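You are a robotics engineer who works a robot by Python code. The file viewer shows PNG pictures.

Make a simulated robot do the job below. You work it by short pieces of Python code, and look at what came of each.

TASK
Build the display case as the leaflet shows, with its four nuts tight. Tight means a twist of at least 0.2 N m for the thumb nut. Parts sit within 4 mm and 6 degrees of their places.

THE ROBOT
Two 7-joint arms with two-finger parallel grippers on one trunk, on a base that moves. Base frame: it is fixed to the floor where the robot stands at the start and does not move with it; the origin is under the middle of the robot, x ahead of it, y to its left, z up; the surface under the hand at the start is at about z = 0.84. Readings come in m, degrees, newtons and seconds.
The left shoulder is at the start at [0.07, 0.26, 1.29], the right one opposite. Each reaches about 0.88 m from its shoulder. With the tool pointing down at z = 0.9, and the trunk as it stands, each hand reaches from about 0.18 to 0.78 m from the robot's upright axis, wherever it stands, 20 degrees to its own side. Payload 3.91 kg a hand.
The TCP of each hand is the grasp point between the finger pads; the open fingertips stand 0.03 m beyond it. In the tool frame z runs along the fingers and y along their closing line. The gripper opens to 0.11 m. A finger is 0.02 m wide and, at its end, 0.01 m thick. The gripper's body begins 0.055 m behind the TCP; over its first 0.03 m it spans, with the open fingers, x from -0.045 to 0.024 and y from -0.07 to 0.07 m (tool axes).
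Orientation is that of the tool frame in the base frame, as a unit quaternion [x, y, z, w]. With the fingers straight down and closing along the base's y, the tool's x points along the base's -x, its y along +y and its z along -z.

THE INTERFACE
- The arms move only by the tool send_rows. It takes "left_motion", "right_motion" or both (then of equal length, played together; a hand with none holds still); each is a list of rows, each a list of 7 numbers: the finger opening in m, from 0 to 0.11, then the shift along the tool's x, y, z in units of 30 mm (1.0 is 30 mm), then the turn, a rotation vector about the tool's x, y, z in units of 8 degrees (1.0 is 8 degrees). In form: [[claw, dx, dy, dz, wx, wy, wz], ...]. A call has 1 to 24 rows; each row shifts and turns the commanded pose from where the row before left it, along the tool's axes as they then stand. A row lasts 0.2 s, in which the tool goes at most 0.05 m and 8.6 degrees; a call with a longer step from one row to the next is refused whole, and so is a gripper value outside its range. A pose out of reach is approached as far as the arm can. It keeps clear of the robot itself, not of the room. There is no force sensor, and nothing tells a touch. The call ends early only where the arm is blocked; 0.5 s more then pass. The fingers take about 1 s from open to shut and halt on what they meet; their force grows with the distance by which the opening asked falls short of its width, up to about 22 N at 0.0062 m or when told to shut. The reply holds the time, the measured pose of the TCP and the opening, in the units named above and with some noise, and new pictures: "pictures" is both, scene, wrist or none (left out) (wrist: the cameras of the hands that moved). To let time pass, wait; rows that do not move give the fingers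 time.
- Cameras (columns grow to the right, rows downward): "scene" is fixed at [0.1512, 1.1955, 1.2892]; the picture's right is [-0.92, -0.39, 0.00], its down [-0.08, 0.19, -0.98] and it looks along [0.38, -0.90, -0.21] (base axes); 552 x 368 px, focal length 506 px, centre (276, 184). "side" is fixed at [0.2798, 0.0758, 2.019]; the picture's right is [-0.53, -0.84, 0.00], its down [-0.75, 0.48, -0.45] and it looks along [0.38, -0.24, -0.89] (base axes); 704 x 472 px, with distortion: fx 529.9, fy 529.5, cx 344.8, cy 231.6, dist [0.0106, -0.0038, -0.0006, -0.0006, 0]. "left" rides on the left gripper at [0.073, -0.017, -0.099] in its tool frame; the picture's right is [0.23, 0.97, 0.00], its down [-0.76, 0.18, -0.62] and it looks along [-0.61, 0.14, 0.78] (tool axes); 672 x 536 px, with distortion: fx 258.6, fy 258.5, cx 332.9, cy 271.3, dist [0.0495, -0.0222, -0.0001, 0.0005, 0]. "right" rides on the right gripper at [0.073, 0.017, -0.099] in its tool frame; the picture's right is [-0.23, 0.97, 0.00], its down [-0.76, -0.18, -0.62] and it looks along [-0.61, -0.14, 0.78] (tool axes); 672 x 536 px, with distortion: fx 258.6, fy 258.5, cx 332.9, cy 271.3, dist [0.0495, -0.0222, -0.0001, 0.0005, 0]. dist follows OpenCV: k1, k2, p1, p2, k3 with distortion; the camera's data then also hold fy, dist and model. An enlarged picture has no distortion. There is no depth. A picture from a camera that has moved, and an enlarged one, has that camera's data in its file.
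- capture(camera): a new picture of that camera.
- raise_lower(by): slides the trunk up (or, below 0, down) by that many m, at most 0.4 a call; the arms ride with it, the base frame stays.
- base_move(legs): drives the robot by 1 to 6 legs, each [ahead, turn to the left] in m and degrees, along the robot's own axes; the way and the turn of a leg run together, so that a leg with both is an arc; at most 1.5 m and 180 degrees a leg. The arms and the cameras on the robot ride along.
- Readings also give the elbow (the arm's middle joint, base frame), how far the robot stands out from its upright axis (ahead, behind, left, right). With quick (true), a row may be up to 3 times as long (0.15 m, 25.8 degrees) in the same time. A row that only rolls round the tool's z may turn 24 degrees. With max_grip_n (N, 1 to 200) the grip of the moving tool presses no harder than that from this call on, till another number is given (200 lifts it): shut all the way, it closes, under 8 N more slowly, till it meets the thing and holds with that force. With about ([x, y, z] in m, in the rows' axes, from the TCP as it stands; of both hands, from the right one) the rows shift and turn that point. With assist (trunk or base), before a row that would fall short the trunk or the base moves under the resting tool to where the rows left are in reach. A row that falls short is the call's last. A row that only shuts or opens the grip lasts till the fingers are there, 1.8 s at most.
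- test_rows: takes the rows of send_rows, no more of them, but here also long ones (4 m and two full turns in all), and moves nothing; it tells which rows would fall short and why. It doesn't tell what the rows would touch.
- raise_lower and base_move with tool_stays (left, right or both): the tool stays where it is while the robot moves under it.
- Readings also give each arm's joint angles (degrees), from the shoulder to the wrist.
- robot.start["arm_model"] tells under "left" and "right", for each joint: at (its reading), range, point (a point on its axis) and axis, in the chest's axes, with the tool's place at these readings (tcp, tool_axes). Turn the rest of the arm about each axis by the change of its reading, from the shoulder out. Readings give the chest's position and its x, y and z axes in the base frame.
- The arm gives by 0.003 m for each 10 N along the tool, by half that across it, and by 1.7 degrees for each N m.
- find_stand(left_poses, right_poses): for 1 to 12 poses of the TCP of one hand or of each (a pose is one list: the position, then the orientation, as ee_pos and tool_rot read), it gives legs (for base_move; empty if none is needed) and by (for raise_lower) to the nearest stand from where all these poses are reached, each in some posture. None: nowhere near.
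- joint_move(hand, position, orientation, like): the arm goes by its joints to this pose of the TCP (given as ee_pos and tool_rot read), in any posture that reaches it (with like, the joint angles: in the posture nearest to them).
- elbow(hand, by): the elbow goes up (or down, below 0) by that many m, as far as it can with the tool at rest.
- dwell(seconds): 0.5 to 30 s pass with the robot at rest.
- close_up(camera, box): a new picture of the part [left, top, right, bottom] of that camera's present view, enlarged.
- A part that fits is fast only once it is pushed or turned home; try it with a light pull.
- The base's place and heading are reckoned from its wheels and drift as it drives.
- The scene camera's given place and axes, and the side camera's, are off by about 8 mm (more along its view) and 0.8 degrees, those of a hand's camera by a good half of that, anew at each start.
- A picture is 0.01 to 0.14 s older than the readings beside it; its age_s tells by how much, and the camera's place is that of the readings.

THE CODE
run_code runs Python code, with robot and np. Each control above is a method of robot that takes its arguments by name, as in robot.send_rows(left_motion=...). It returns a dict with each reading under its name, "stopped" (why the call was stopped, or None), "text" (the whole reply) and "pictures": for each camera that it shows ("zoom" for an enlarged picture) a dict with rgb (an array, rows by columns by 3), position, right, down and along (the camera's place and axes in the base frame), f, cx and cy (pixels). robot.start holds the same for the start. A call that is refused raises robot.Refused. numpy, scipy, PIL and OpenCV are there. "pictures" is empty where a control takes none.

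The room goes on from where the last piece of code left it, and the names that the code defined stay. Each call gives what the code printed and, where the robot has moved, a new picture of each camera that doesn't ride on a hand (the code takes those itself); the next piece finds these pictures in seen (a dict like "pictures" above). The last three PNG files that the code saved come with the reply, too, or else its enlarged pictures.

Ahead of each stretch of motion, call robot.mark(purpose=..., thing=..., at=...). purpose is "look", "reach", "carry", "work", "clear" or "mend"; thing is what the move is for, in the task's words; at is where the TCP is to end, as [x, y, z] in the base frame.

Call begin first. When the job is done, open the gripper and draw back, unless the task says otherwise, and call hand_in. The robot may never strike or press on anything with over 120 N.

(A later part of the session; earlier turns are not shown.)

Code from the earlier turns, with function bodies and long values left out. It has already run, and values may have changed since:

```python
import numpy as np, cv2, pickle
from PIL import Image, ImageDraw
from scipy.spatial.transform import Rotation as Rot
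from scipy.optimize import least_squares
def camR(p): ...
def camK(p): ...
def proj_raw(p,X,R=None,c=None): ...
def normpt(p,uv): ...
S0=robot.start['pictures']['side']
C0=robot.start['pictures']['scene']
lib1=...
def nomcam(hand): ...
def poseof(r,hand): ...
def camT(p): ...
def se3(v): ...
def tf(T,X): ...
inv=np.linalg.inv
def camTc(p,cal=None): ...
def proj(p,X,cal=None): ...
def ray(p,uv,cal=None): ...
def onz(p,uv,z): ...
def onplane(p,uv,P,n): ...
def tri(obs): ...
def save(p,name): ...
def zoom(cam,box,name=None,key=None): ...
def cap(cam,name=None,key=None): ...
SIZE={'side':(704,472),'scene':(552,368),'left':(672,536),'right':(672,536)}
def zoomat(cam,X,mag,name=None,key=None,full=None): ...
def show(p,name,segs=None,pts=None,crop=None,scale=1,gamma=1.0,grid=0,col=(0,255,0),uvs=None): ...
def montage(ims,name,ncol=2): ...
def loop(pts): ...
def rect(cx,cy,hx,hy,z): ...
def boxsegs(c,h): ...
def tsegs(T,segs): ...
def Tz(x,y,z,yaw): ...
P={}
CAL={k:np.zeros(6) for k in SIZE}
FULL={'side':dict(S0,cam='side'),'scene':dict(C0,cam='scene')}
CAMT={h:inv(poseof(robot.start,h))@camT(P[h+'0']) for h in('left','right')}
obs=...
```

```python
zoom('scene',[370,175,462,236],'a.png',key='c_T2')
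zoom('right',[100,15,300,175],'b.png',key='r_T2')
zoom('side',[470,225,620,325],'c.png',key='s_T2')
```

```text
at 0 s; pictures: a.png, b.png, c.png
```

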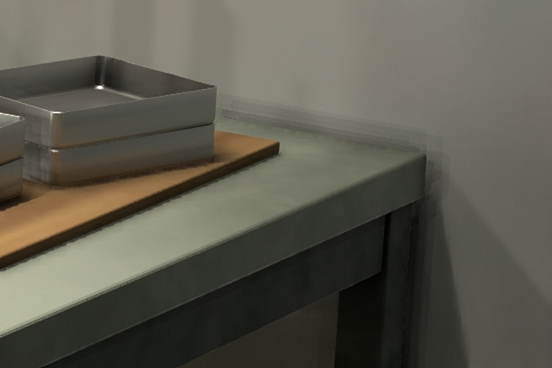

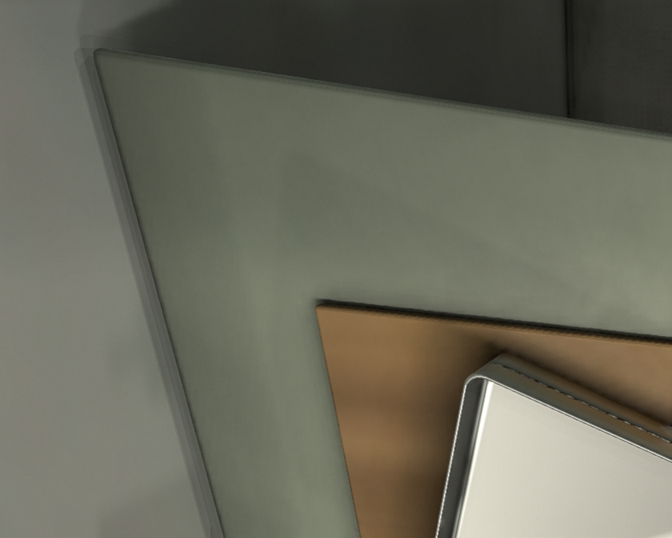

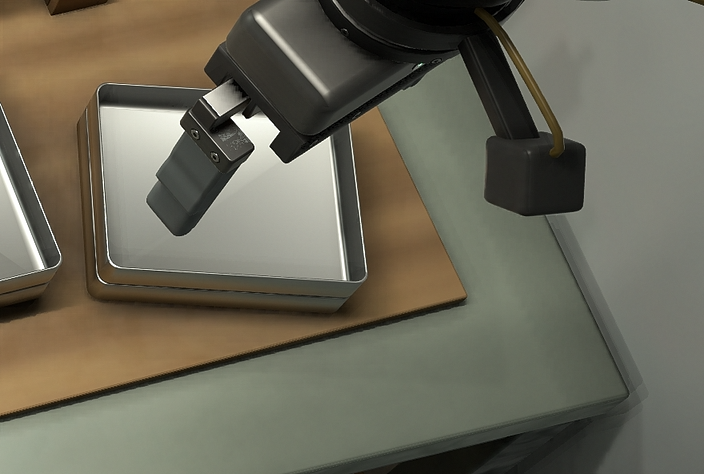

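```python
obs.update({
'RBnl':[('r_R',(633,101)),('s_R',(224,456)),('c_R3',(277,312))],
'RBnr':[('r_T2',(316,307)),('s_T2',(466,295)),('c_T2',(279,141))],
'RBfl':[('s_R1',(10,201)),('c_base',(170,54))],
'LBnl':[('s_T',(237,238)),('c_T',(387,206)),('l_L',(476,297))],
'LBnr':[('l_L',(67,87)),('l_base',(572,281)),('s_L',(509,401)),('c_L',(537,196))],
'LBfl':[('s_L',(180,71)),('c_T',(127,40))],
'st1':[('s_R3',(252,110)),('c_R2',(139,66))],
'st2':[('s_R3',(453,65)),('c_R2',(217,52))],
'st3':[('s_R2',(399,273)),('c_R2',(290,39))],
'st4':[('s_R2',(593,230)),('c_R2',(358,27))],
'n1':[('s_L',(447,211)),('c_L',(373,140))],
'n2':[('s_L',(453,268)),('c_L',(412,154))],
'n3':[('s_L',(457,309)),('c_L',(441,164))],
'n4':[('s_L',(473,374)),('c_L',(495,178))],
'hBL':[('s_L',(213,79)),('c_T',(188,19))],
'hFL':[('s_L',(208,211)),('c_T',(273,68))],
'hFR':[('s_L',(444,171)),('c_L',(348,133))],
})
levels=[['RBnl','RBnr','RBfl','LBnl','LBnr','LBfl'],['BL','BR','FR','FL'],['FLb','BLb','FRb'],['st1','st2','st3','st4'],['n1','n2','n3','n4'],['hBL','hFL','hFR']]
SIG={'side':[.005,.005,.008,.009,.009,.009],'scene':[.005,.005,.008,.009,.009,.009],'left':[.003,.003,.004,.005,.005,.005],'right':[.003,.003,.004,.005,.005,.005]}
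def BA(obs,levels,cams=('side','scene','left','right')):
    keys=list(obs); X0=np.array([tri([(P[a],uv) for a,uv in obs[k]])[0] for k in keys])
    def unpack(x):
        cal=dict(CAL); 
        for i,c in enumerate(cams): cal[c]=x[6*i:6*i+6]
        return cal,dict(zip(keys,x[6*len(cams):].reshape(-1,3)))
    def res(x):
        cal,X=unpack(x); r=[]
        for k in keys:
            for a,uv in obs[k]: r+=list((proj(P[a],X[k],cal)[0]-uv)/1.0)
        for l in levels:
            z=np.array([X[k][2] for k in l]); r+=list((z-z.mean())/0.0003)
        for c in cams: r+=list(cal[c]/SIG[c])
        return np.array(r)
    x0=np.r_[np.concatenate([CAL[c] for c in cams]),X0.ravel()]
    s=least_squares(res,x0,loss='soft_l1',f_scale=1.5,x_scale=1e-3)
    cal,X=unpack(s.x)
    cov=np.linalg.inv(s.jac.T@s.jac)
    return cal,X,np.sqrt(np.diag(cov))
cal,X,sd=BA(obs,levels)
for i,c in enumerate(('side','scene','left','right')): print(c,cal[c][:3]*1e3,np.degrees(cal[c][3:]),sd[6*i:6*i+3]*1e3,np.degrees(sd[6*i+3:6*i+6]))
CAL.update(cal)
for j,k in enumerate(obs): print(k,X[k],(sd[24+3*j:27+3*j]*1e3).round(1),[round(float(np.linalg.norm(proj(P[a],X[k])[0]-uv)),1) for a,uv in obs[k]])
print('wall-floor',onz(P['side0'],[(507,380),(545,470)],0))
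```

```text
side [ 2.2011 -0.5519  7.8075] [0.0376 0.3028 0.3489] [3.2074 3.6567 3.923 ] [0.1698 0.1384 0.1517]
scene [ 1.7605  1.6707 -1.6925] [-0.4357 -0.1403  0.2172] [3.8769 3.0451 5.5929] [0.0729 0.158  0.0816]
left [ 0.3342  4.0528 -0.062 ] [-0.165   0.4227  0.1797] [2.598  2.9906 2.7477] [0.2257 0.2753 0.1785]
right [-0.3455 -1.7273 -0.8225] [ 0.0752 -0.0667 -0.2976] [2.7757 2.671  2.8792] [0.2649 0.1553 0.171 ]
BL [0.749  0.0334 0.8778] [3.2 2.6 3.2] [0.9, 2.8, 1.4, 0.1]
BR [ 0.7572 -0.2455  0.8779] [3.4 2.9 3.2] [0.0, 0.0]
FR [ 0.5678 -0.2518  0.8778] [3.  2.6 3.2] [1.2, 0.5, 0.9]
FL [0.5585 0.0269 0.8779] [2.7 2.4 3.2] [0.9, 1.9, 0.8]
FLb [0.5585 0.0266 0.8363] [2.7 2.5 3.2] [0.4, 0.5, 0.4]
BLb [0.7489 0.0324 0.8362] [3.3 2.9 3.3] [0.9, 1.0]
FRb [ 0.5672 -0.2516  0.8362] [3.  2.6 3.2] [0.6, 0.1, 0.4]
RBnl [ 0.4773 -0.2944  0.8399] [2.9 2.7 3.3] [0.5, 1.9, 1.5]
RBnr [ 0.3702 -0.6163  0.8398] [3.3 3.8 3.3] [0.1, 0.2, 0.3]
RBfl [ 0.8948 -0.4322  0.8398] [4.2 3.5 3.3] [0.3, 0.5]
LBnl [0.7459 0.4828 0.8397] [3.2 3.3 3.3] [0.7, 0.1, 1.3]
LBnr [0.6169 0.167  0.8397] [2.8 2.4 3.3] [0.6, 0.2, 0.8, 2.1]
LBfl [1.1568 0.3156 0.8398] [4.7 3.6 3.3] [0.3, 0.6]
st1 [ 0.6659 -0.409   1.0562] [3.3 3.  2.9] [0.5, 0.8]
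st2 [ 0.6406 -0.4857  1.0562] [3.4 3.3 2.9] [0.2, 0.3]
st3 [ 0.6149 -0.5614  1.0562] [3.5 3.5 2.9] [0.0, 0.1]
st4 [ 0.5895 -0.6377  1.0561] [3.6 3.9 2.9] [0.4, 0.7]
n1 [0.8272 0.1305 0.8564] [3.5 2.9 3.3] [0.6, 0.6]
n2 [0.7662 0.1526 0.8564] [3.3 2.8 3.3] [0.5, 0.5]
n3 [0.7239 0.168  0.8564] [3.1 2.8 3.3] [0.1, 0.1]
n4 [0.6551 0.1834 0.8564] [3.  2.7 3.3] [0.2, 0.3]
hBL [1.1158 0.2847 0.8545] [4.5 3.5 3.3] [0.3, 0.7]
hFL [0.9654 0.3457 0.8544] [3.9 3.3 3.3] [0.6, 0.5]
hFR [0.8711 0.1131 0.8544] [3.6 2.9 3.3] [0.3, 0.8]
wall-floor [[ 0.288  -0.6559  0.    ]
 [-0.0171 -0.5651  0.    ]]
at 0 s; pictures: none, as the robot has not moved
```

```python
XP=dict(X)
TT=Tz(0,0,0,-18.5)
def tt(X): return tf(inv(TT),X)
def T2(name,o):
    X,e=tri([(P[a],uv) for a,uv in o]); print(name,X,'table',tt(X),(e*1e3).round(1)); return X
# long pane
T2('LP bot-left',[('s_R1',(95,368)),('c_R1',(108,305))])
T2('LP top-left',[('s_R1',(190,460)),('c_R1',(245,158))])
T2('LP top-left2',[('s_R3',(110,236)),('c_R1',(245,158))])
T2('LP botstripe',[('s_R1',(124,380)),('c_R1',(136,279))])
T2('LP topstripe',[('s_R1',(181,430)),('c_R1',(218,196))])
T2('SP1 ledge',[('s_R1',(157,274)),('c_R1',(130,187))])
T2('SP1 bot',[('s_R1',(90,348)),('c_R1',(92,303))])
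for k in ['st1','st2','st3','st4','RBnl','RBnr','RBfl']: print(k,tt(XP[k]))
z=zoom('scene',[277,165,327,205],'a.png',key='c_LP'); show(z,'a.png',gamma=0.7,scale=1.6)
z=zoom('side',[385,165,465,225],'b.png',key='s_LP');show(z,'b.png',gamma=0.7,scale=1.4)
z=zoom('right',[225,255,405,340],'c.png',key='r_LP');show(z,'c.png',gamma=0.6,scale=1.5,crop=(0,100,672,450))
```

```text
LP bot-left [ 0.7944 -0.4104  0.8463] table [ 0.8835 -0.1372  0.8463] [0.5 0.5]
LP top-left [ 0.6912 -0.3732  0.9542] table [ 0.7739 -0.1346  0.9542] [0.5 0.5]
LP top-left2 [ 0.6914 -0.3746  0.9539] table [ 0.7745 -0.1359  0.9539] [0.8 0.8]
LP botstripe [ 0.7748 -0.4101  0.8647] table [ 0.8649 -0.143   0.8647] [0.1 0.1]
LP topstripe [ 0.7149 -0.3904  0.9262] table [ 0.8019 -0.1434  0.9262] [0.4 0.4]
SP1 ledge [ 0.7875 -0.4311  0.918 ] table [ 0.8836 -0.1589  0.918 ] [0.2 0.2]
SP1 bot [ 0.8059 -0.415   0.8452] table [ 0.896  -0.1378  0.8452] [0.5 0.5]
st1 [ 0.7613 -0.1765  1.0562]
st2 [ 0.7616 -0.2574  1.0562]
st3 [ 0.7613 -0.3373  1.0562]
st4 [ 0.7614 -0.4177  1.0561]
RBnl [ 0.546  -0.1277  0.8399]
RBnr [ 0.5466 -0.4669  0.8398]
RBfl [ 0.9857 -0.1259  0.8398]
at 0 s; pictures: a.png, b.png, c.png
```

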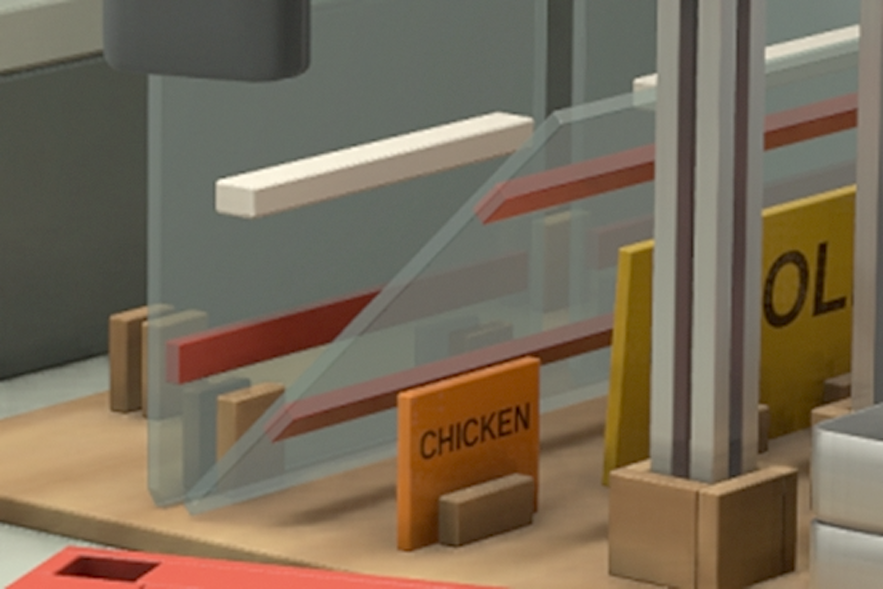

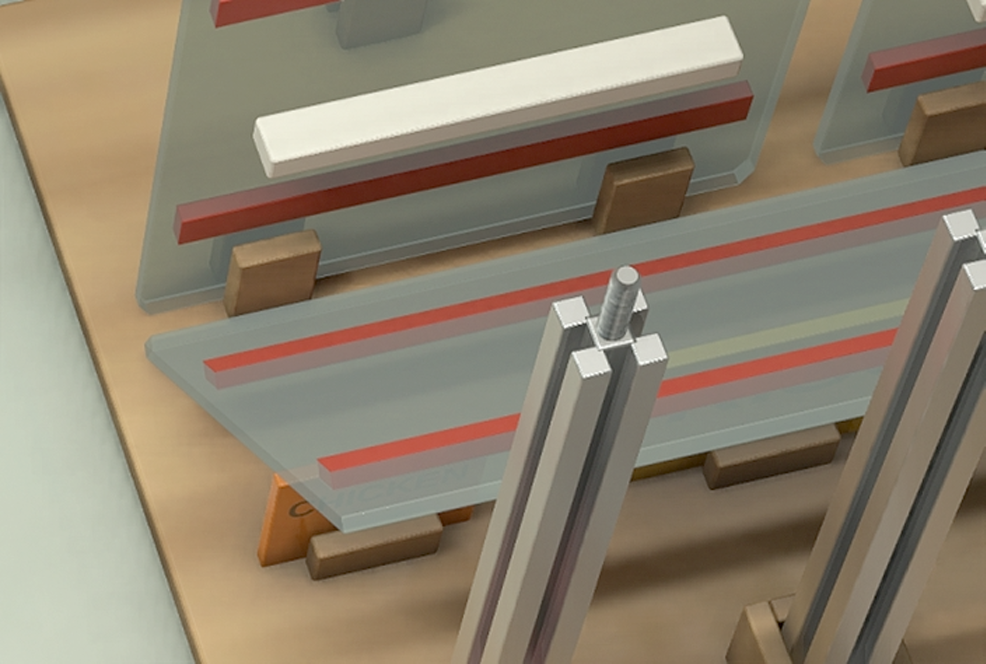

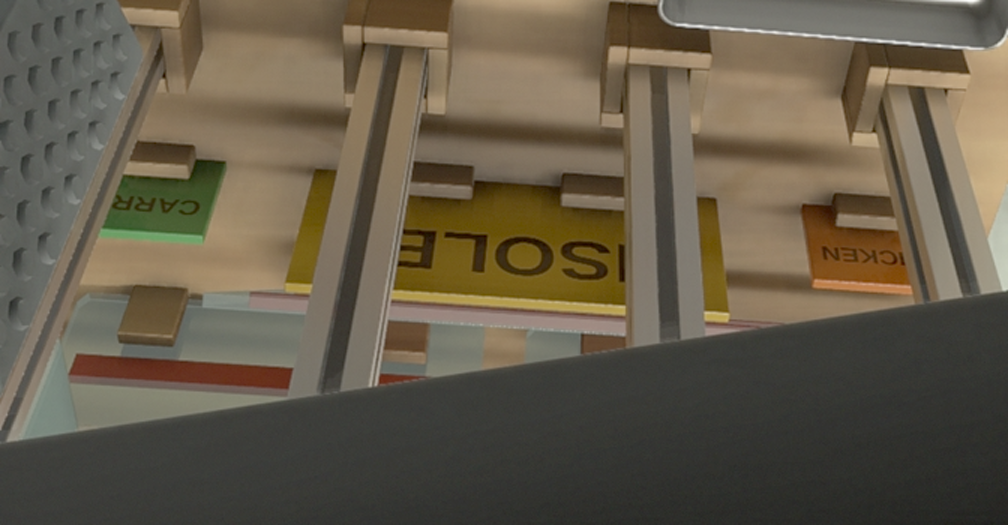

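```python
lib2=r'''
from scipy.ndimage import map_coordinates, gaussian_filter
def prep(p,sig=0.8):
    k='_g%.1f'%sig
    if k not in p:
        im=(np.asarray(p['rgb']).astype(np.float32)/255)**0.7*255
        p[k]=np.stack([gaussian_filter(im[...,i],sig) for i in range(3)],0)
    return p[k]
def find_edges(p,segs,idx,search,cal=None,step=5,mode='edge',thr=3,trim=0.08,mask=None):
    im=prep(p); H,W=im.shape[1:]; out=[]
    for j in idx:
        t0,t1=trim,1-trim; md=mode
        if isinstance(j,tuple):
            if len(j)>3: md=j[3]
            j,t0,t1=j[:3]
        a,b=segs[j]; ua,ub=proj(p,[a,b],cal); L=np.linalg.norm(ub-ua)*(t1-t0)
        n=int(min(max(L/step,3),60)); ts=np.linspace(t0,t1,n)
        X=a[None]+(b-a)[None]*ts[:,None]; uv=proj(p,X,cal); d=proj(p,X+(b-a)*1e-3,cal)-uv; d/=np.linalg.norm(d,axis=1)[:,None]
        nr=np.c_[-d[:,1],d[:,0]]; s=np.arange(-search-1,search+1.01,0.25)
        for i in range(n):
            if not(search+3<uv[i,0]<W-search-3 and search+3<uv[i,1]<H-search-3): continue
            if mask is not None and not mask(uv[i]): continue
            prof=0
            for o in(-1.5,0,1.5):
                q=uv[i]+o*d[i]+s[:,None]*nr[i]
                prof=prof+np.array([map_coordinates(im[c],[q[:,1],q[:,0]],order=1) for c in range(3)])/3
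            if md=='edge': g=np.linalg.norm(prof[:,8:]-prof[:,:-8],axis=0)/2
            elif md in('+','-'):
                m=prof.mean(0); g=(m[8:]-m[:-8])/2*(1 if md=='+' else -1)*1.7
            elif md=='bright':
                m=prof.mean(0); g=m[4:-4]-m.min()
            elif md=='dark':
                m=prof.mean(0); g=m.max()-m[4:-4]
            ss=s[4:-4]; k=int(np.argmax(g*(1-0.25*(ss/search)**2)))
            if g[k]<thr or k==0 or k==len(g)-1: continue
            lo,hi=max(k-4,0),min(k+5,len(g)); w=np.maximum(g[lo:hi]-0.6*g[k],0)
            out.append((j,ts[i],*(uv[i]+nr[i]*(w@ss[lo:hi]/w.sum())),*nr[i]))
    return np.array(out).reshape(-1,6)
def edge_res(p,segs,E,cal=None):
    if len(E)==0: return np.zeros(0)
    A=np.array([s[0] for s in segs]); B=np.array([s[1] for s in segs]); j=E[:,0].astype(int)
    X=A[j]+(B[j]-A[j])*E[:,1:2]
    return ((proj(p,X,cal)-E[:,2:4])*E[:,4:6]).sum(1)
def fit(model,q,free,views,searches=(8,4,2.5),prior=None,verbose=True,**kw):
    q=dict(q); q0=dict(q)
    for se in searches:
        segs=model(q); Es=[find_edges(P[k],segs,idx,se,**kw) for k,idx in views]
        def res(x):
            qq=dict(q); qq.update(zip(free,x)); sg=model(qq)
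            r=[edge_res(P[k],sg,E) for (k,_),E in zip(views,Es)]
            if prior: r.append(np.array([(qq[k]-q0[k])/s for k,s in prior.items()]))
            return np.concatenate(r)
        s=least_squares(res,[q[k] for k in free],loss='cauchy',f_scale=max(se/4,0.6),x_scale='jac')
        q.update(zip(free,map(float,s.x)))
    segs=model(q)
    if verbose:
        print({k:round(q[k],4) for k in free})
        print('  ',[(k,len(E),round(float(np.median(np.abs(edge_res(P[k],segs,E)))),2) if len(E) else None) for (k,_),E in zip(views,Es)])
    return q,Es
'''
open('/workdir/lib2.py','w').write(lib2); exec(lib2)
def base_model(q):
    a,b=q['W']/2,q['L']/2; s=q['s']/2
    S=loop(rect(0,0,a,b,0))            #0 right,1 back,2 left,3 front
    S+=loop(rect(0,0,q['w']/2,q['l']/2,0))  #4..7
    for sx,sy in[(-1,-1),(1,-1),(1,1),(-1,1)]: S+=loop(rect(sx*q['px'],sy*q['py'],s,s,0)) #8 FR,12 BR,16 BL,20 FL
    S+=loop(rect(0,0,q['w']/2,q['l']/2,-q['d'])) #24..27
    S+=loop(rect(0,0,q['w']/2,q['dw']/2,-q['dd'])) #28..31
    S+=loop(rect(0,0,a,b,-q['h'])) #32..35
    return tsegs(Tz(q['x'],q['y'],q['z'],q['yaw']),S)
TB=Tz(0.6581,-0.1093,0.8779,1.85)
for nm,uv in [('well BL',(173,241)),('well BR',(421,83)),('well FR',(526,218)),('well FL',(267,389)),('sockBL',(129,231)),('sockBL',(148,219)),('sockBL',(159,235)),('sockFL',(243,408)),('sockFL',(264,395)),('sockFL',(255,428)),('sockFL',(277,415))]:
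    print(nm,tf(inv(TB),onz(P['s_base'],[uv],0.8779))[0])
print(tf(inv(TB),tri([(P['r_base'],(562,396)),(P['s_base'],(177,244))])[0]))
print(tf(inv(TB),tri([(P['c_base'],(262,112)),(P['s_base'],(418,91))])[0]))
print(tf(inv(TB),tri([(P['r_base'],(341,444)),(P['s_base'],(295,165))])[0]))
print(tf(inv(TB),tri([(P['r_base'],(326,444)),(P['s_base'],(303,160))])[0]))
```

```text
well BL [ 0.0647  0.1115 -0.    ]
well BR [ 0.0668 -0.1124 -0.    ]
well FR [-0.0687 -0.1137 -0.    ]
well FL [-0.068   0.1132 -0.    ]
sockBL [ 0.0899  0.1343 -0.    ]
sockBL [ 0.0901  0.1179 -0.    ]
sockBL [ 0.0746  0.1176 -0.    ]
sockFL [-0.0699  0.1342 -0.    ]
sockFL [-0.0704  0.1172 -0.    ]
sockFL [-0.0866  0.1348 -0.    ]
sockFL [-0.0876  0.1172 -0.    ]
[ 0.0659  0.109  -0.0103]
[ 0.0668 -0.1103 -0.0134]
[ 0.0675  0.0034 -0.0056]
[ 0.0672 -0.0037 -0.0066]
at 0 s; pictures: none, as the robot has not moved
```

```python
qb=dict(x=0.6581,y=-0.1093,z=0.8779,yaw=1.85,W=0.190,L=0.279,w=0.135,l=0.225,px=0.080,py=0.126,s=0.017,d=0.015,dw=0.007,dd=0.006,h=0.042)
for nm,(sx,sy) in dict(FR=(-1,-1),BR=(1,-1),BL=(1,1),FL=(-1,1)).items():
    zoomat('side',tf(TB,[sx*0.04,sy*0.075,0]),6,key='s_b'+nm)
zoomat('scene',tf(TB,[0,0,-0.01]),5.5,key='c_b')
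top=list(range(24))
views=[('s_b'+n,[1,2]+list(range(4,24))+[0,3]) for n in('FR','BR','BL','FL')]
qb,Es=fit(base_model,qb,['x','y','yaw','W','L','w','l','px','py','s'],views,searches=(9,5,3))
montage([show(P['s_b'+n],None,segs=base_model(qb)) for n in('BL','BR','FL','FR')],'a.png')
show(P['c_b'],'b.png',segs=base_model(qb),scale=2)
```

```text
{'x': 0.6586, 'y': -0.1091, 'yaw': 1.7801, 'W': 0.1903, 'L': 0.2806, 'w': 0.1362, 'l': 0.2234, 'px': 0.0805, 'py': 0.1255, 's': 0.0193}
   [('s_bFR', 242, 0.15), ('s_bBR', 281, 0.12), ('s_bBL', 232, 0.13), ('s_bFL', 280, 0.11)]
at 0 s; pictures: a.png, b.png
```

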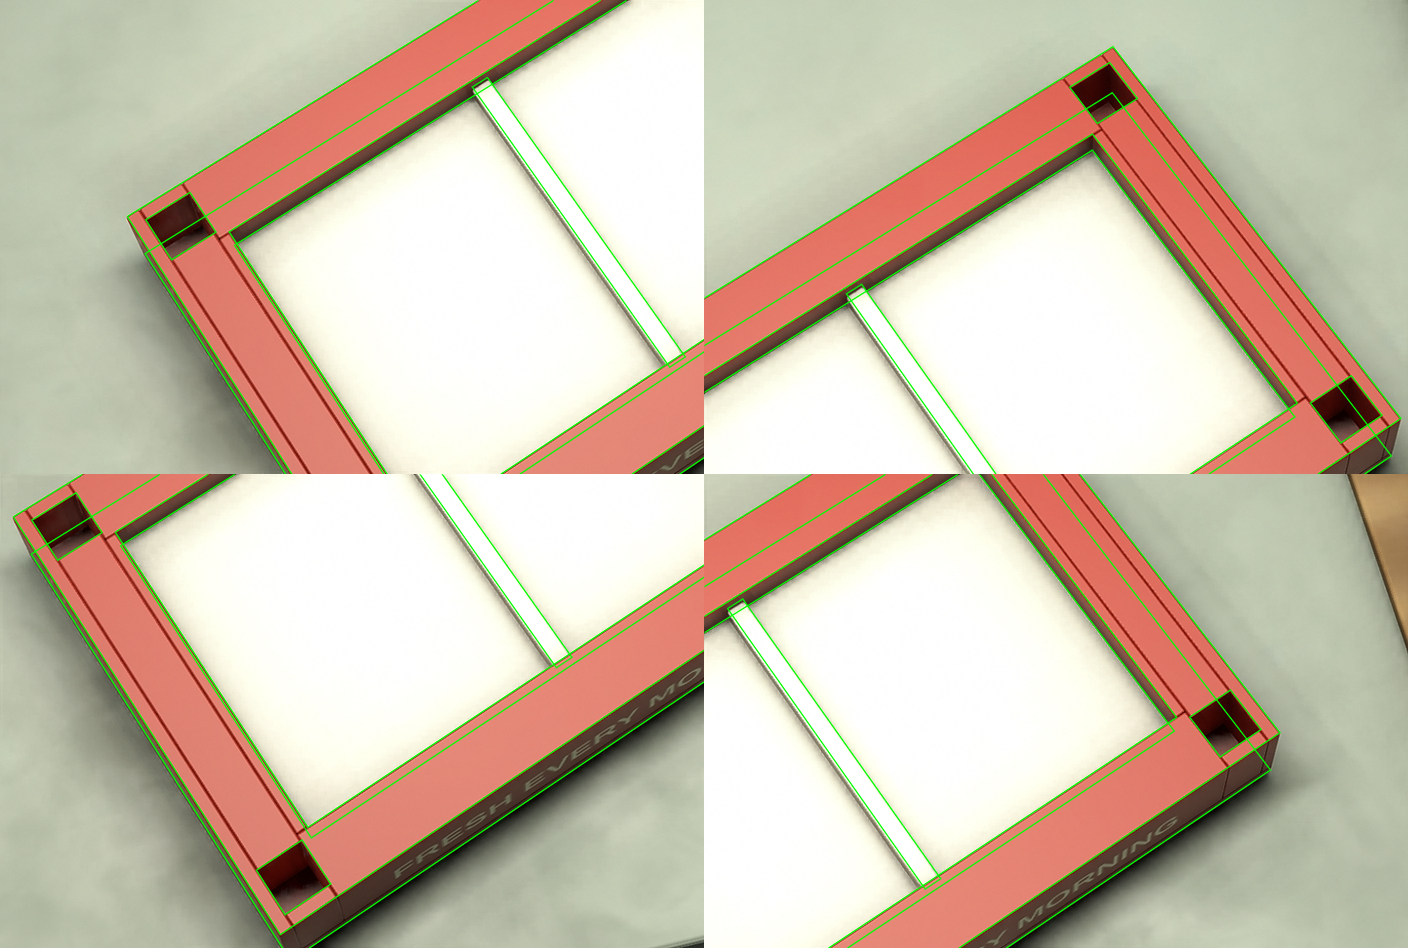

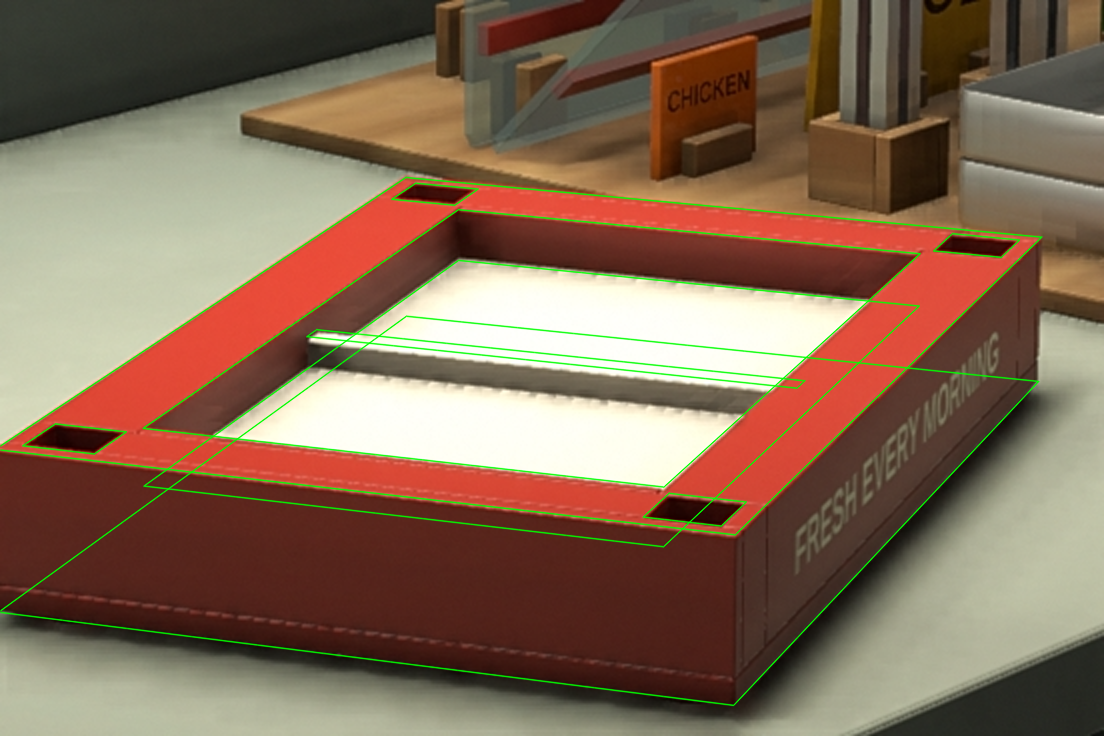

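```python
print(tri([(P['r_R'],(399,196)),(P['s_R'],(336,362))]), tri([(P['r_R'],(568,210)),(P['s_R'],(244,385))]))
zt=0.893
print('A',onz(P['r_R'],[(399,194),(570,209),(514,382),(374,371)],zt))
print('B',onz(P['r_R'],[(146,80),(367,177),(305,319),(113,248)],zt))
def tray_model(q):
    a,b=q['L']/2,q['W']/2
    S=loop(rect(0,0,a,b,0))+loop(rect(0,0,a,b,-q['h']))+loop(rect(0,0,a,b,-2*q['h']))
    return tsegs(Tz(q['x'],q['y'],q['z'],q['yaw']),S)
def from_corners(C):
    C=np.array(C); c=C.mean(0); e1=(C[1]-C[0]+C[2]-C[3])/2; e2=(C[3]-C[0]+C[2]-C[1])/2
    if np.linalg.norm(e1)<np.linalg.norm(e2): e1,e2=e2,e1
    yaw=np.degrees(np.arctan2(e1[1],e1[0])); yaw=(yaw+90)%180-90
    return dict(x=c[0],y=c[1],z=c[2],yaw=yaw,L=np.linalg.norm(e1),W=np.linalg.norm(e2))
qA=dict(from_corners(onz(P['r_R'],[(399,194),(570,209),(514,382),(374,371)],zt)),h=0.025)
qB=dict(from_corners(onz(P['r_R'],[(146,80),(367,177),(305,319),(113,248)],zt)),h=0.025)
print(qA,qB)
zoomat('side',[qA['x'],qA['y'],0.88],6,key='s_tA');zoomat('side',[qB['x'],qB['y'],0.88],6,key='s_tB')
zoomat('right',[qA['x'],qA['y'],0.88],4.5,key='r_tA');zoomat('right',[qB['x'],qB['y'],0.88],4,key='r_tB')
montage([show(P[k],None,segs=tray_model(q)) for k,q in[('s_tA',qA),('s_tB',qB),('r_tA',qA),('r_tB',qB)]],'a.png')
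show(P['c_R3'],'b.png',segs=tray_model(qA)+tray_model(qB),scale=2)
```

```text
(array([ 0.4867, -0.4384,  0.8799]), array([0.0005, 0.0005])) (array([ 0.5165, -0.3435,  0.8824]), array([0.0001, 0.0001]))
A [[ 0.4815 -0.4383  0.893 ]
 [ 0.5114 -0.3453  0.893 ]
 [ 0.6276 -0.3833  0.893 ]
 [ 0.5968 -0.4764  0.893 ]]
B [[ 0.3975 -0.5514  0.893 ]
 [ 0.4684 -0.4537  0.893 ]
 [ 0.5468 -0.5114  0.893 ]
 [ 0.475  -0.6093  0.893 ]]
{'x': np.float64(0.5543074805532534), 'y': np.float64(-0.41082946843352475), 'z': np.float64(0.893), 'yaw': np.float64(-18.22530925356257), 'L': np.float64(0.12185128828130462), 'W': np.float64(0.0978902729003928), 'h': 0.025} {'x': np.float64(0.47192956058895347), 'y': np.float64(-0.5314685052531117), 'z': np.float64(0.893), 'yaw': np.float64(53.867315741270005), 'L': np.float64(0.12102746912300105), 'W': np.float64(0.09707940503832088), 'h': 0.025}
at 0 s; pictures: a.png, b.png
```

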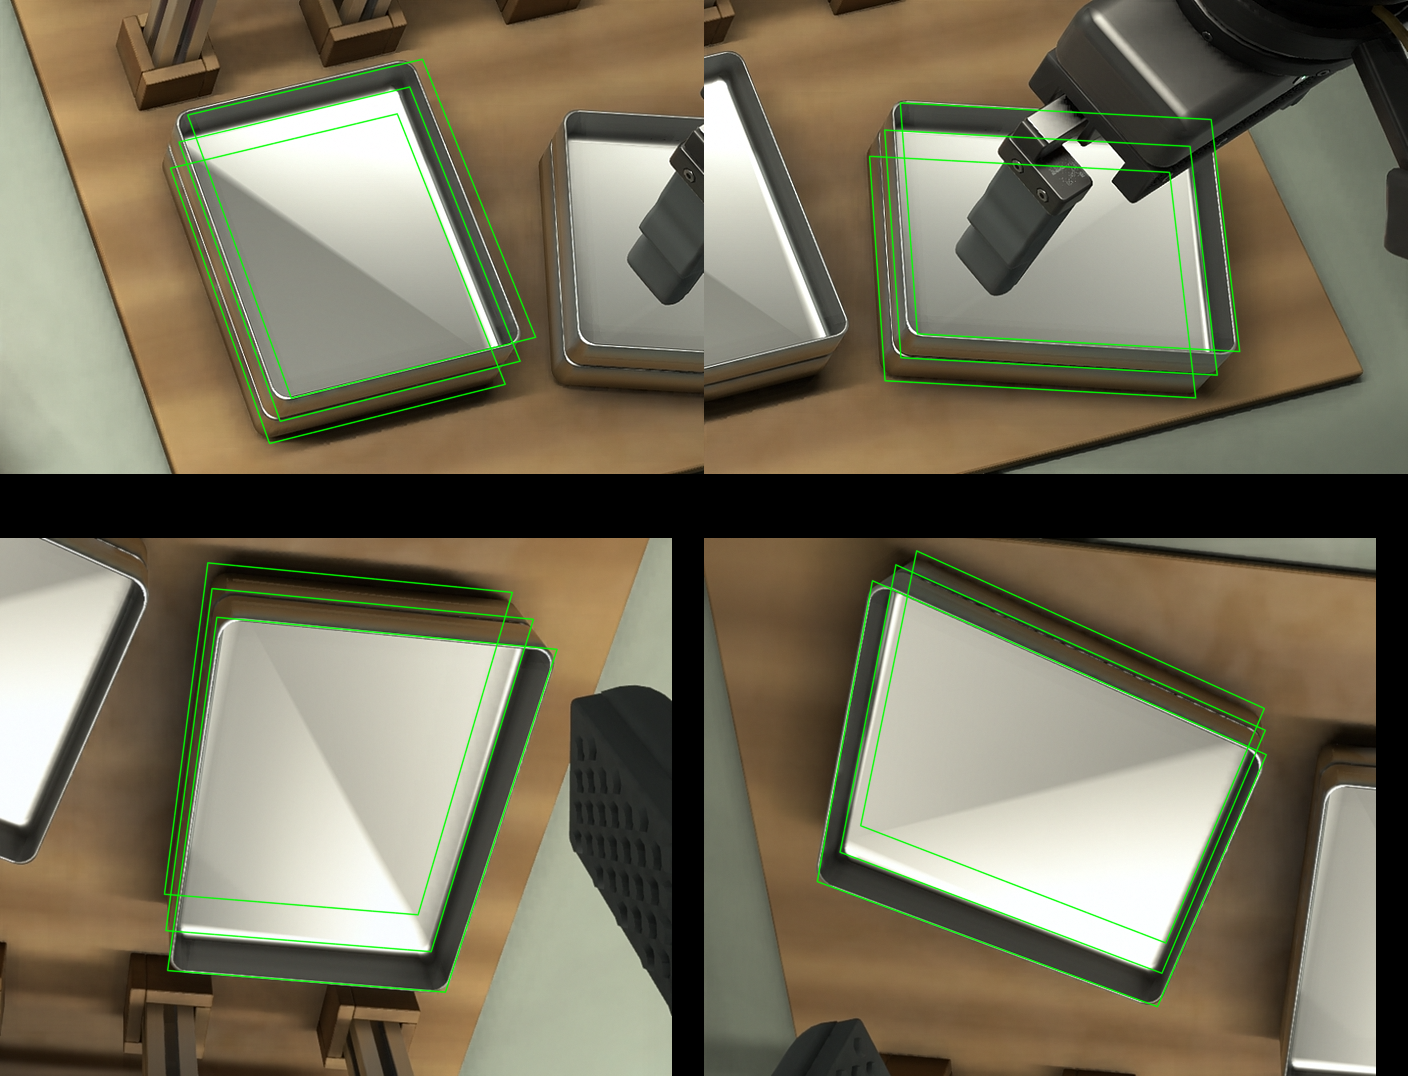

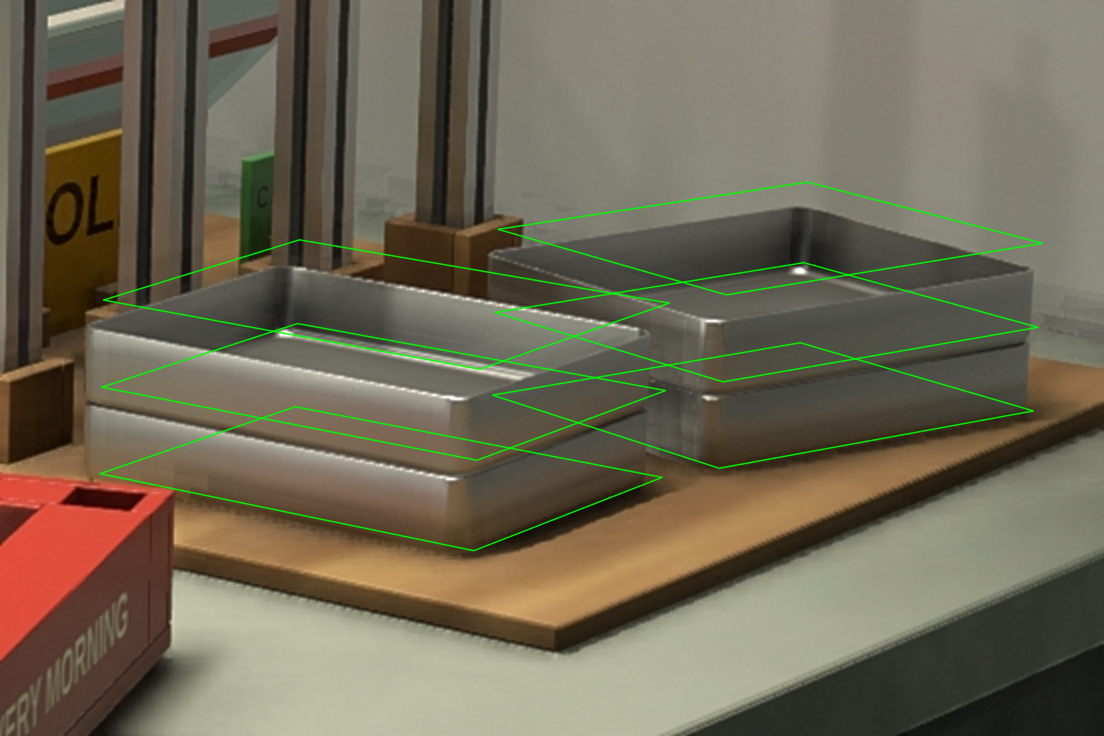

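```python
zt=0.884
qA=dict(from_corners(onz(P['r_R'],[(400,195),(569,209),(514,381),(375,371)],zt)),h=0.022)
qB=dict(from_corners(onz(P['r_R'],[(147,81),(366,177),(305,318),(114,248)],zt)),h=0.022)
rim=[(i,0.12,0.88,'bright') for i in range(4)]
qA,E=fit(tray_model,qA,['x','y','z','yaw','L','W'],[('s_tA',rim),('r_tA',rim)],searches=(7,4,3))
qB,E=fit(tray_model,qB,['x','y','z','yaw','L','W'],[('s_tB',rim),('r_tB',rim)],searches=(7,4,3))
def post_segs(w=0.018,g=0.006,L=0.2,stud=0.018,r=0.0025):
    h=w/2; S=[]
    for sx,sy in[(-1,-1),(1,-1),(1,1),(-1,1)]: S.append((np.array([sx*h,sy*h,0]),np.array([sx*h,sy*h,-L])))  #0..3 long edges
    c=(h+g/2)/2; e=(h-g/2)/2
    for sx,sy in[(-1,-1),(1,-1),(1,1),(-1,1)]: S+=loop(rect(sx*c,sy*c,e,e,0)) #4..19
    for a,b in[(-h,-g/2),(-h,g/2),(-g/2,h),(g/2,h),(h,g/2),(h,-g/2),(g/2,-h),(-g/2,-h)]: S.append((np.array([a,b,0]),np.array([a,b,-L]))) #20..27
    S.append((np.array([0,0,0.]),np.array([0,0,stud])))
    return S
def T6(q): 
    T=np.eye(4); T[:3,:3]=Rot.from_euler('xyz',[q.get('rx',0),q.get('ry',0),q['yaw']],degrees=True).as_matrix(); T[:3,3]=[q['x'],q['y'],q['z']]; return T
def post_model(q): return tsegs(T6(q),post_segs(q['w'],q['g'],q['L']))
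qP=[dict(x=XP['st%d'%i][0],y=XP['st%d'%i][1],z=1.038,yaw=-18.5,rx=0,ry=0,w=0.018,g=0.006,L=0.198) for i in(1,2,3,4)]
sg=sum([post_model(q) for q in qP],[])
show(P['s_R3'],'a.png',segs=sg,scale=2); show(P['c_R2'],'b.png',segs=sg,scale=2)
show(P['c_R3'],'c.png',segs=tray_model(qA)+tray_model(qB),scale=2)
```

```text
{'x': 0.5594, 'y': -0.4098, 'z': 0.8852, 'yaw': -18.3912, 'L': 0.1231, 'W': 0.0991}
   [('s_tA', 131, 0.13), ('r_tA', 199, 0.13)]
{'x': 0.4749, 'y': -0.5341, 'z': 0.8854, 'yaw': 53.5291, 'L': 0.1242, 'W': 0.0981}
   [('s_tB', 145, 0.23), ('r_tB', 201, 0.07)]
at 0 s; pictures: a.png, b.png, c.png
```

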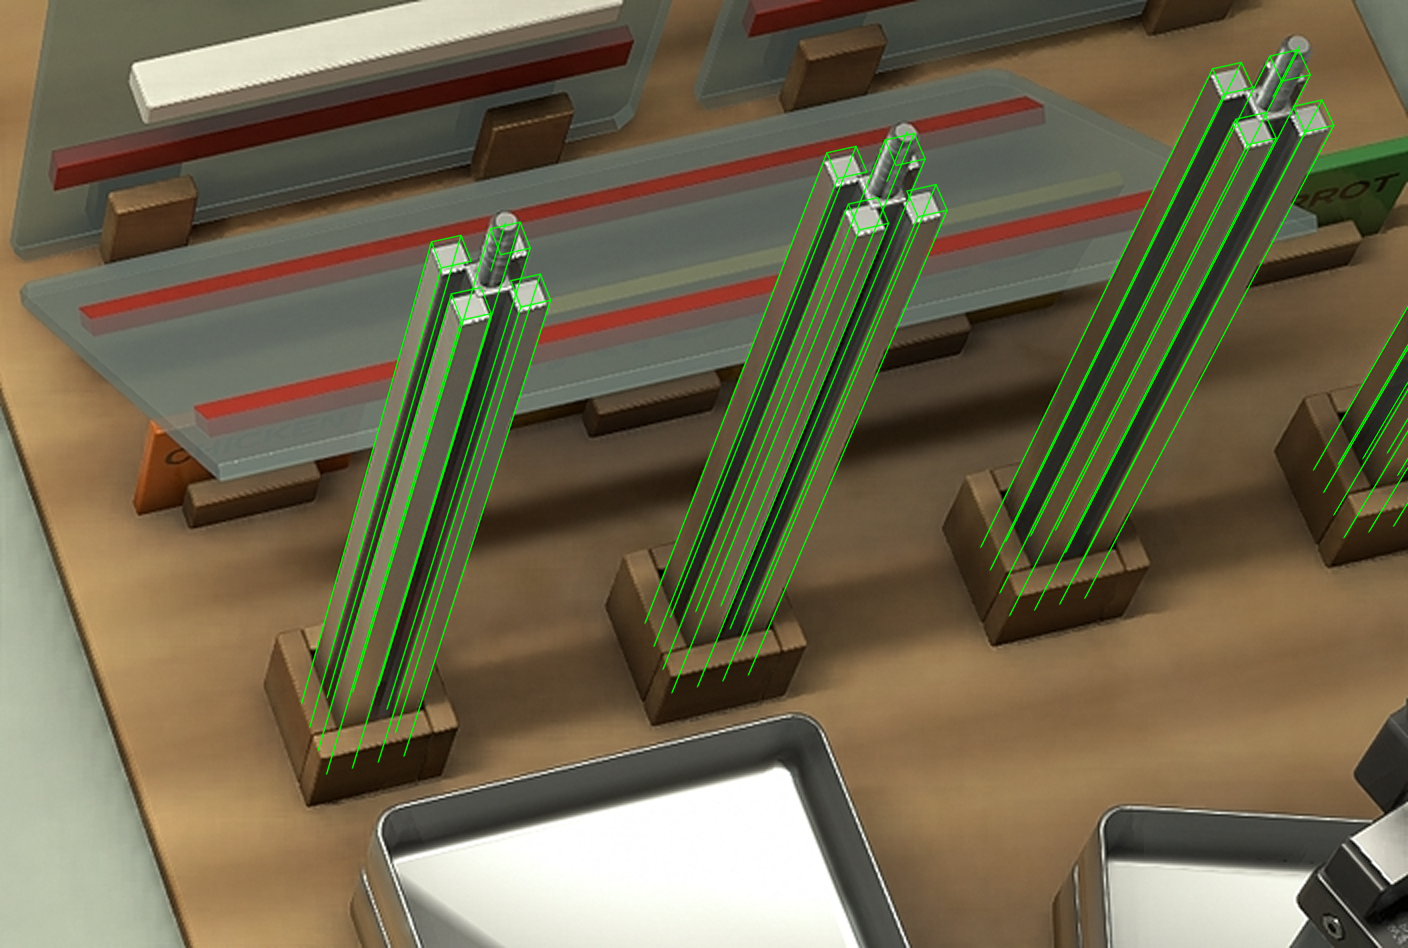

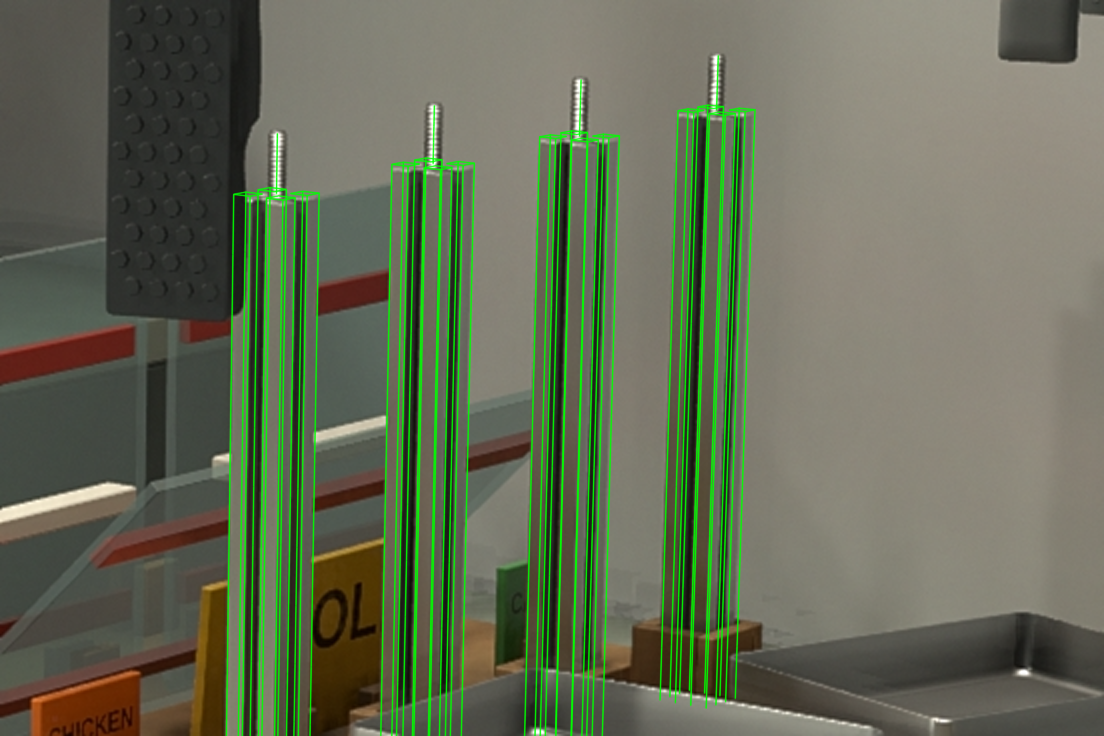

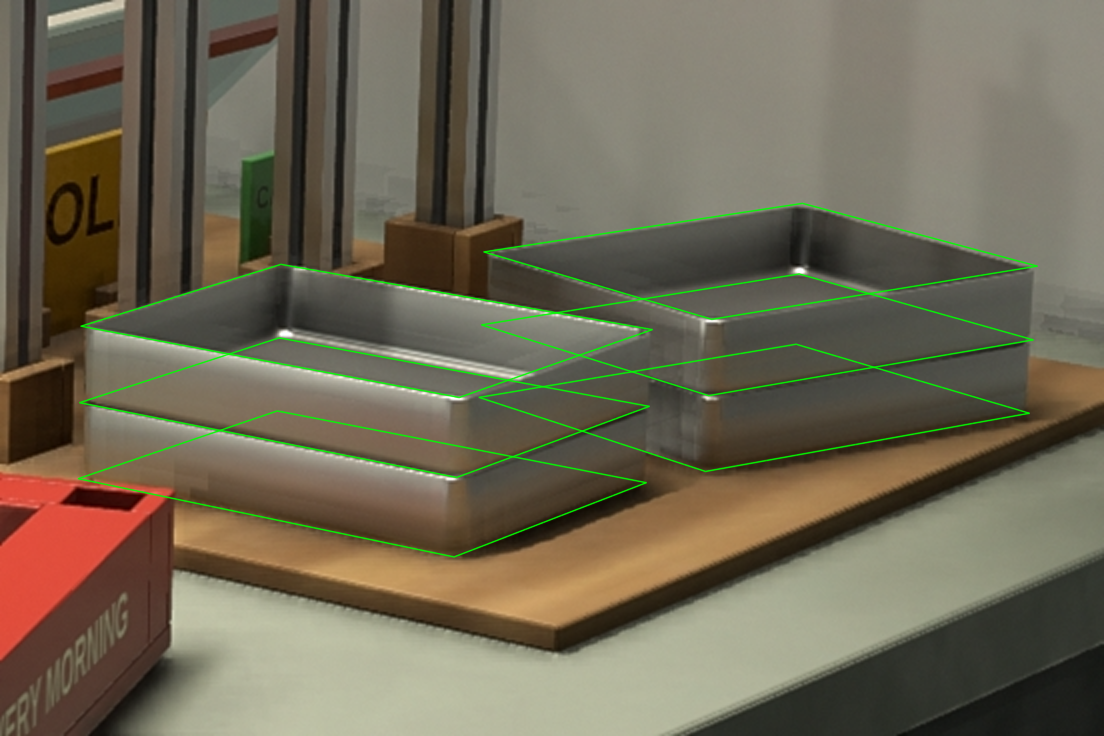

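```python
for i in range(4):
    c=np.array([qP[i]['x'],qP[i]['y'],0.97])
    zoomat('side',c,6,key='s_p%d'%i)
    qP[i]['z']=1.037
    v=[('s_p%d'%i,[(0,0.03,0.8),(2,0.03,0.8)]+[4,7,8,9,13,14,18,19,16,17]),('c_R2',[(0,0.03,0.7),(2,0.03,0.7)])]
    qP[i],E=fit(post_model,qP[i],['x','y','z','rx','ry','w'],v,searches=(4,3,2))
# panes in table frame
def pane_segs(W,H,t,ch=0.003):
    # origin: bottom centre; x = normal, y = along, z = up
    S=[]
    for x in(-t/2,t/2):
        S+=loop([(x,-W/2+ch,0),(x,W/2-ch,0),(x,W/2,ch),(x,W/2,H),(x,-W/2,H),(x,-W/2,ch)])
    return S
def pane_model(q):
    S=pane_segs(q['W'],q['H'],q['t'],q.get('ch',0.003))  #0..11
    for zc in(q['z1'],q['z2']):
        for x in(-q['st']/2,q['st']/2): S+=loop([(x,-q['sw']/2,zc-q['sh']/2),(x,q['sw']/2,zc-q['sh']/2),(x,q['sw']/2,zc+q['sh']/2),(x,-q['sw']/2,zc+q['sh']/2)]) #12..27
    if 'lz' in q: S+=boxsegs((-q['t']/2-q['ld']/2,0,q['lz']-q['lh']/2),(q['ld']/2,q['lw']/2,q['lh']/2)) #28..39
    return tsegs(T6(q),S)
def pl(pk,uv,tx): return tt(onplane(P[pk],uv,tf(TT,[tx,0,0]),TT[:3,0]))
print(pl('s_R1',[(90,348),(119,157),(465,84),(405,277),(128,209),(436,143),(110,318),(399,256)],0.8955))
print(pl('s_R2',[(100,298),(164,102),(500,36),(412,215)],0.8955))
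print(pl('s_R1',[(157,274),(394,222),(155,284)],0.8836))
```

```text
{'x': 0.666, 'y': -0.4093, 'z': 1.0355, 'rx': 0.0081, 'ry': -0.0673, 'w': 0.0178}
   [('s_p0', 107, 0.08), ('c_R2', 70, 0.16)]
{'x': 0.6406, 'y': -0.4855, 'z': 1.0356, 'rx': -0.25, 'ry': -0.3778, 'w': 0.0178}
   [('s_p1', 105, 0.1), ('c_R2', 78, 0.1)]
{'x': 0.6155, 'y': -0.5623, 'z': 1.0346, 'rx': -0.2104, 'ry': -0.3078, 'w': 0.0177}
   [('s_p2', 102, 0.13), ('c_R2', 80, 0.08)]
{'x': 0.5904, 'y': -0.6395, 'z': 1.0333, 'rx': -0.2607, 'ry': -0.2757, 'w': 0.0177}
   [('s_p3', 120, 0.05), ('c_R2', 78, 0.06)]
[[ 0.8955 -0.138   0.8452]
 [ 0.8955 -0.1373  0.9983]
 [ 0.8955 -0.2891  0.9979]
 [ 0.8955 -0.2909  0.8468]
 [ 0.8955 -0.1453  0.9569]
 [ 0.8955 -0.2844  0.9568]
 [ 0.8955 -0.1455  0.8684]
 [ 0.8955 -0.2842  0.8673]]
[[ 0.8955 -0.3049  0.8472]
 [ 0.8955 -0.3031  1.    ]
 [ 0.8955 -0.4562  0.9958]
 [ 0.8955 -0.4566  0.8606]]
[[ 0.8836 -0.1587  0.9184]
 [ 0.8836 -0.2681  0.9188]
 [ 0.8836 -0.1587  0.9103]]
at 0 s; pictures: 072_zoom.png, 073_zoom.png, 074_zoom.png
```

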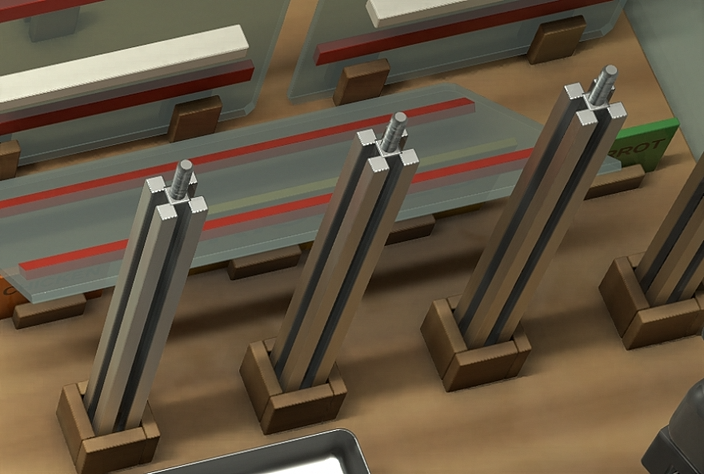

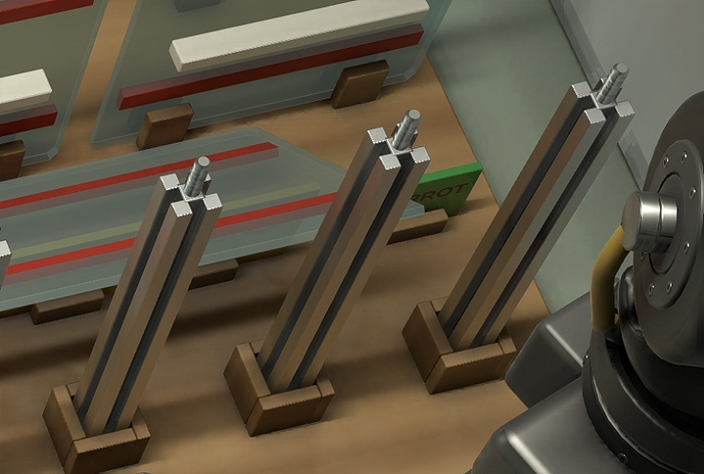

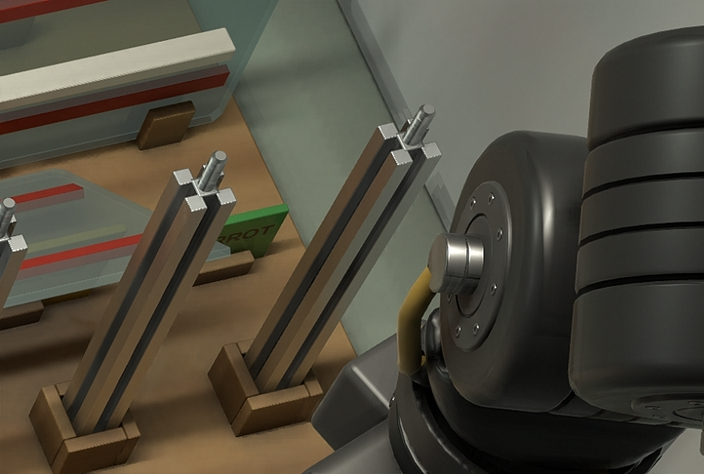

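```python
def wq(tx,ty,z,**k):
    p=tf(TT,[tx,ty,z]); return dict(x=p[0],y=p[1],z=z,yaw=-18.5,**k)
com=dict(H=0.158,t=0.005,z1=0.033,z2=0.122,st=0.006,sh=0.011,ch=0.004)
qS=[wq(0.898,-0.2137,0.840,rx=0,ry=0,W=0.152,sw=0.139,lz=0.078,lh=0.008,ld=0.011,lw=0.11,**com),wq(0.898,-0.380,0.840,rx=0,ry=0,W=0.152,sw=0.139,lz=0.078,lh=0.008,ld=0.011,lw=0.11,**com)]
qLP=wq(0.886,-0.257,0.842,rx=0,ry=-45,W=0.242,sw=0.229,**com)
sg=pane_model(qS[0])+pane_model(qS[1])
im1=show(P['s_R1'],None,segs=sg,scale=2,gamma=0.7,crop=(50,50,550,380))
show(P['s_R1'],'a.png',segs=sg,scale=2,gamma=0.7)
show(P['s_R3'],'b.png',segs=pane_model(qLP),scale=2,gamma=0.7,crop=(0,0,704,280))
show(P['c_R1'],'c.png',segs=pane_model(qLP)+pane_model(qS[0]),scale=2.4,gamma=0.7)
```

```text
at 0 s; pictures: a.png, b.png, c.png
```

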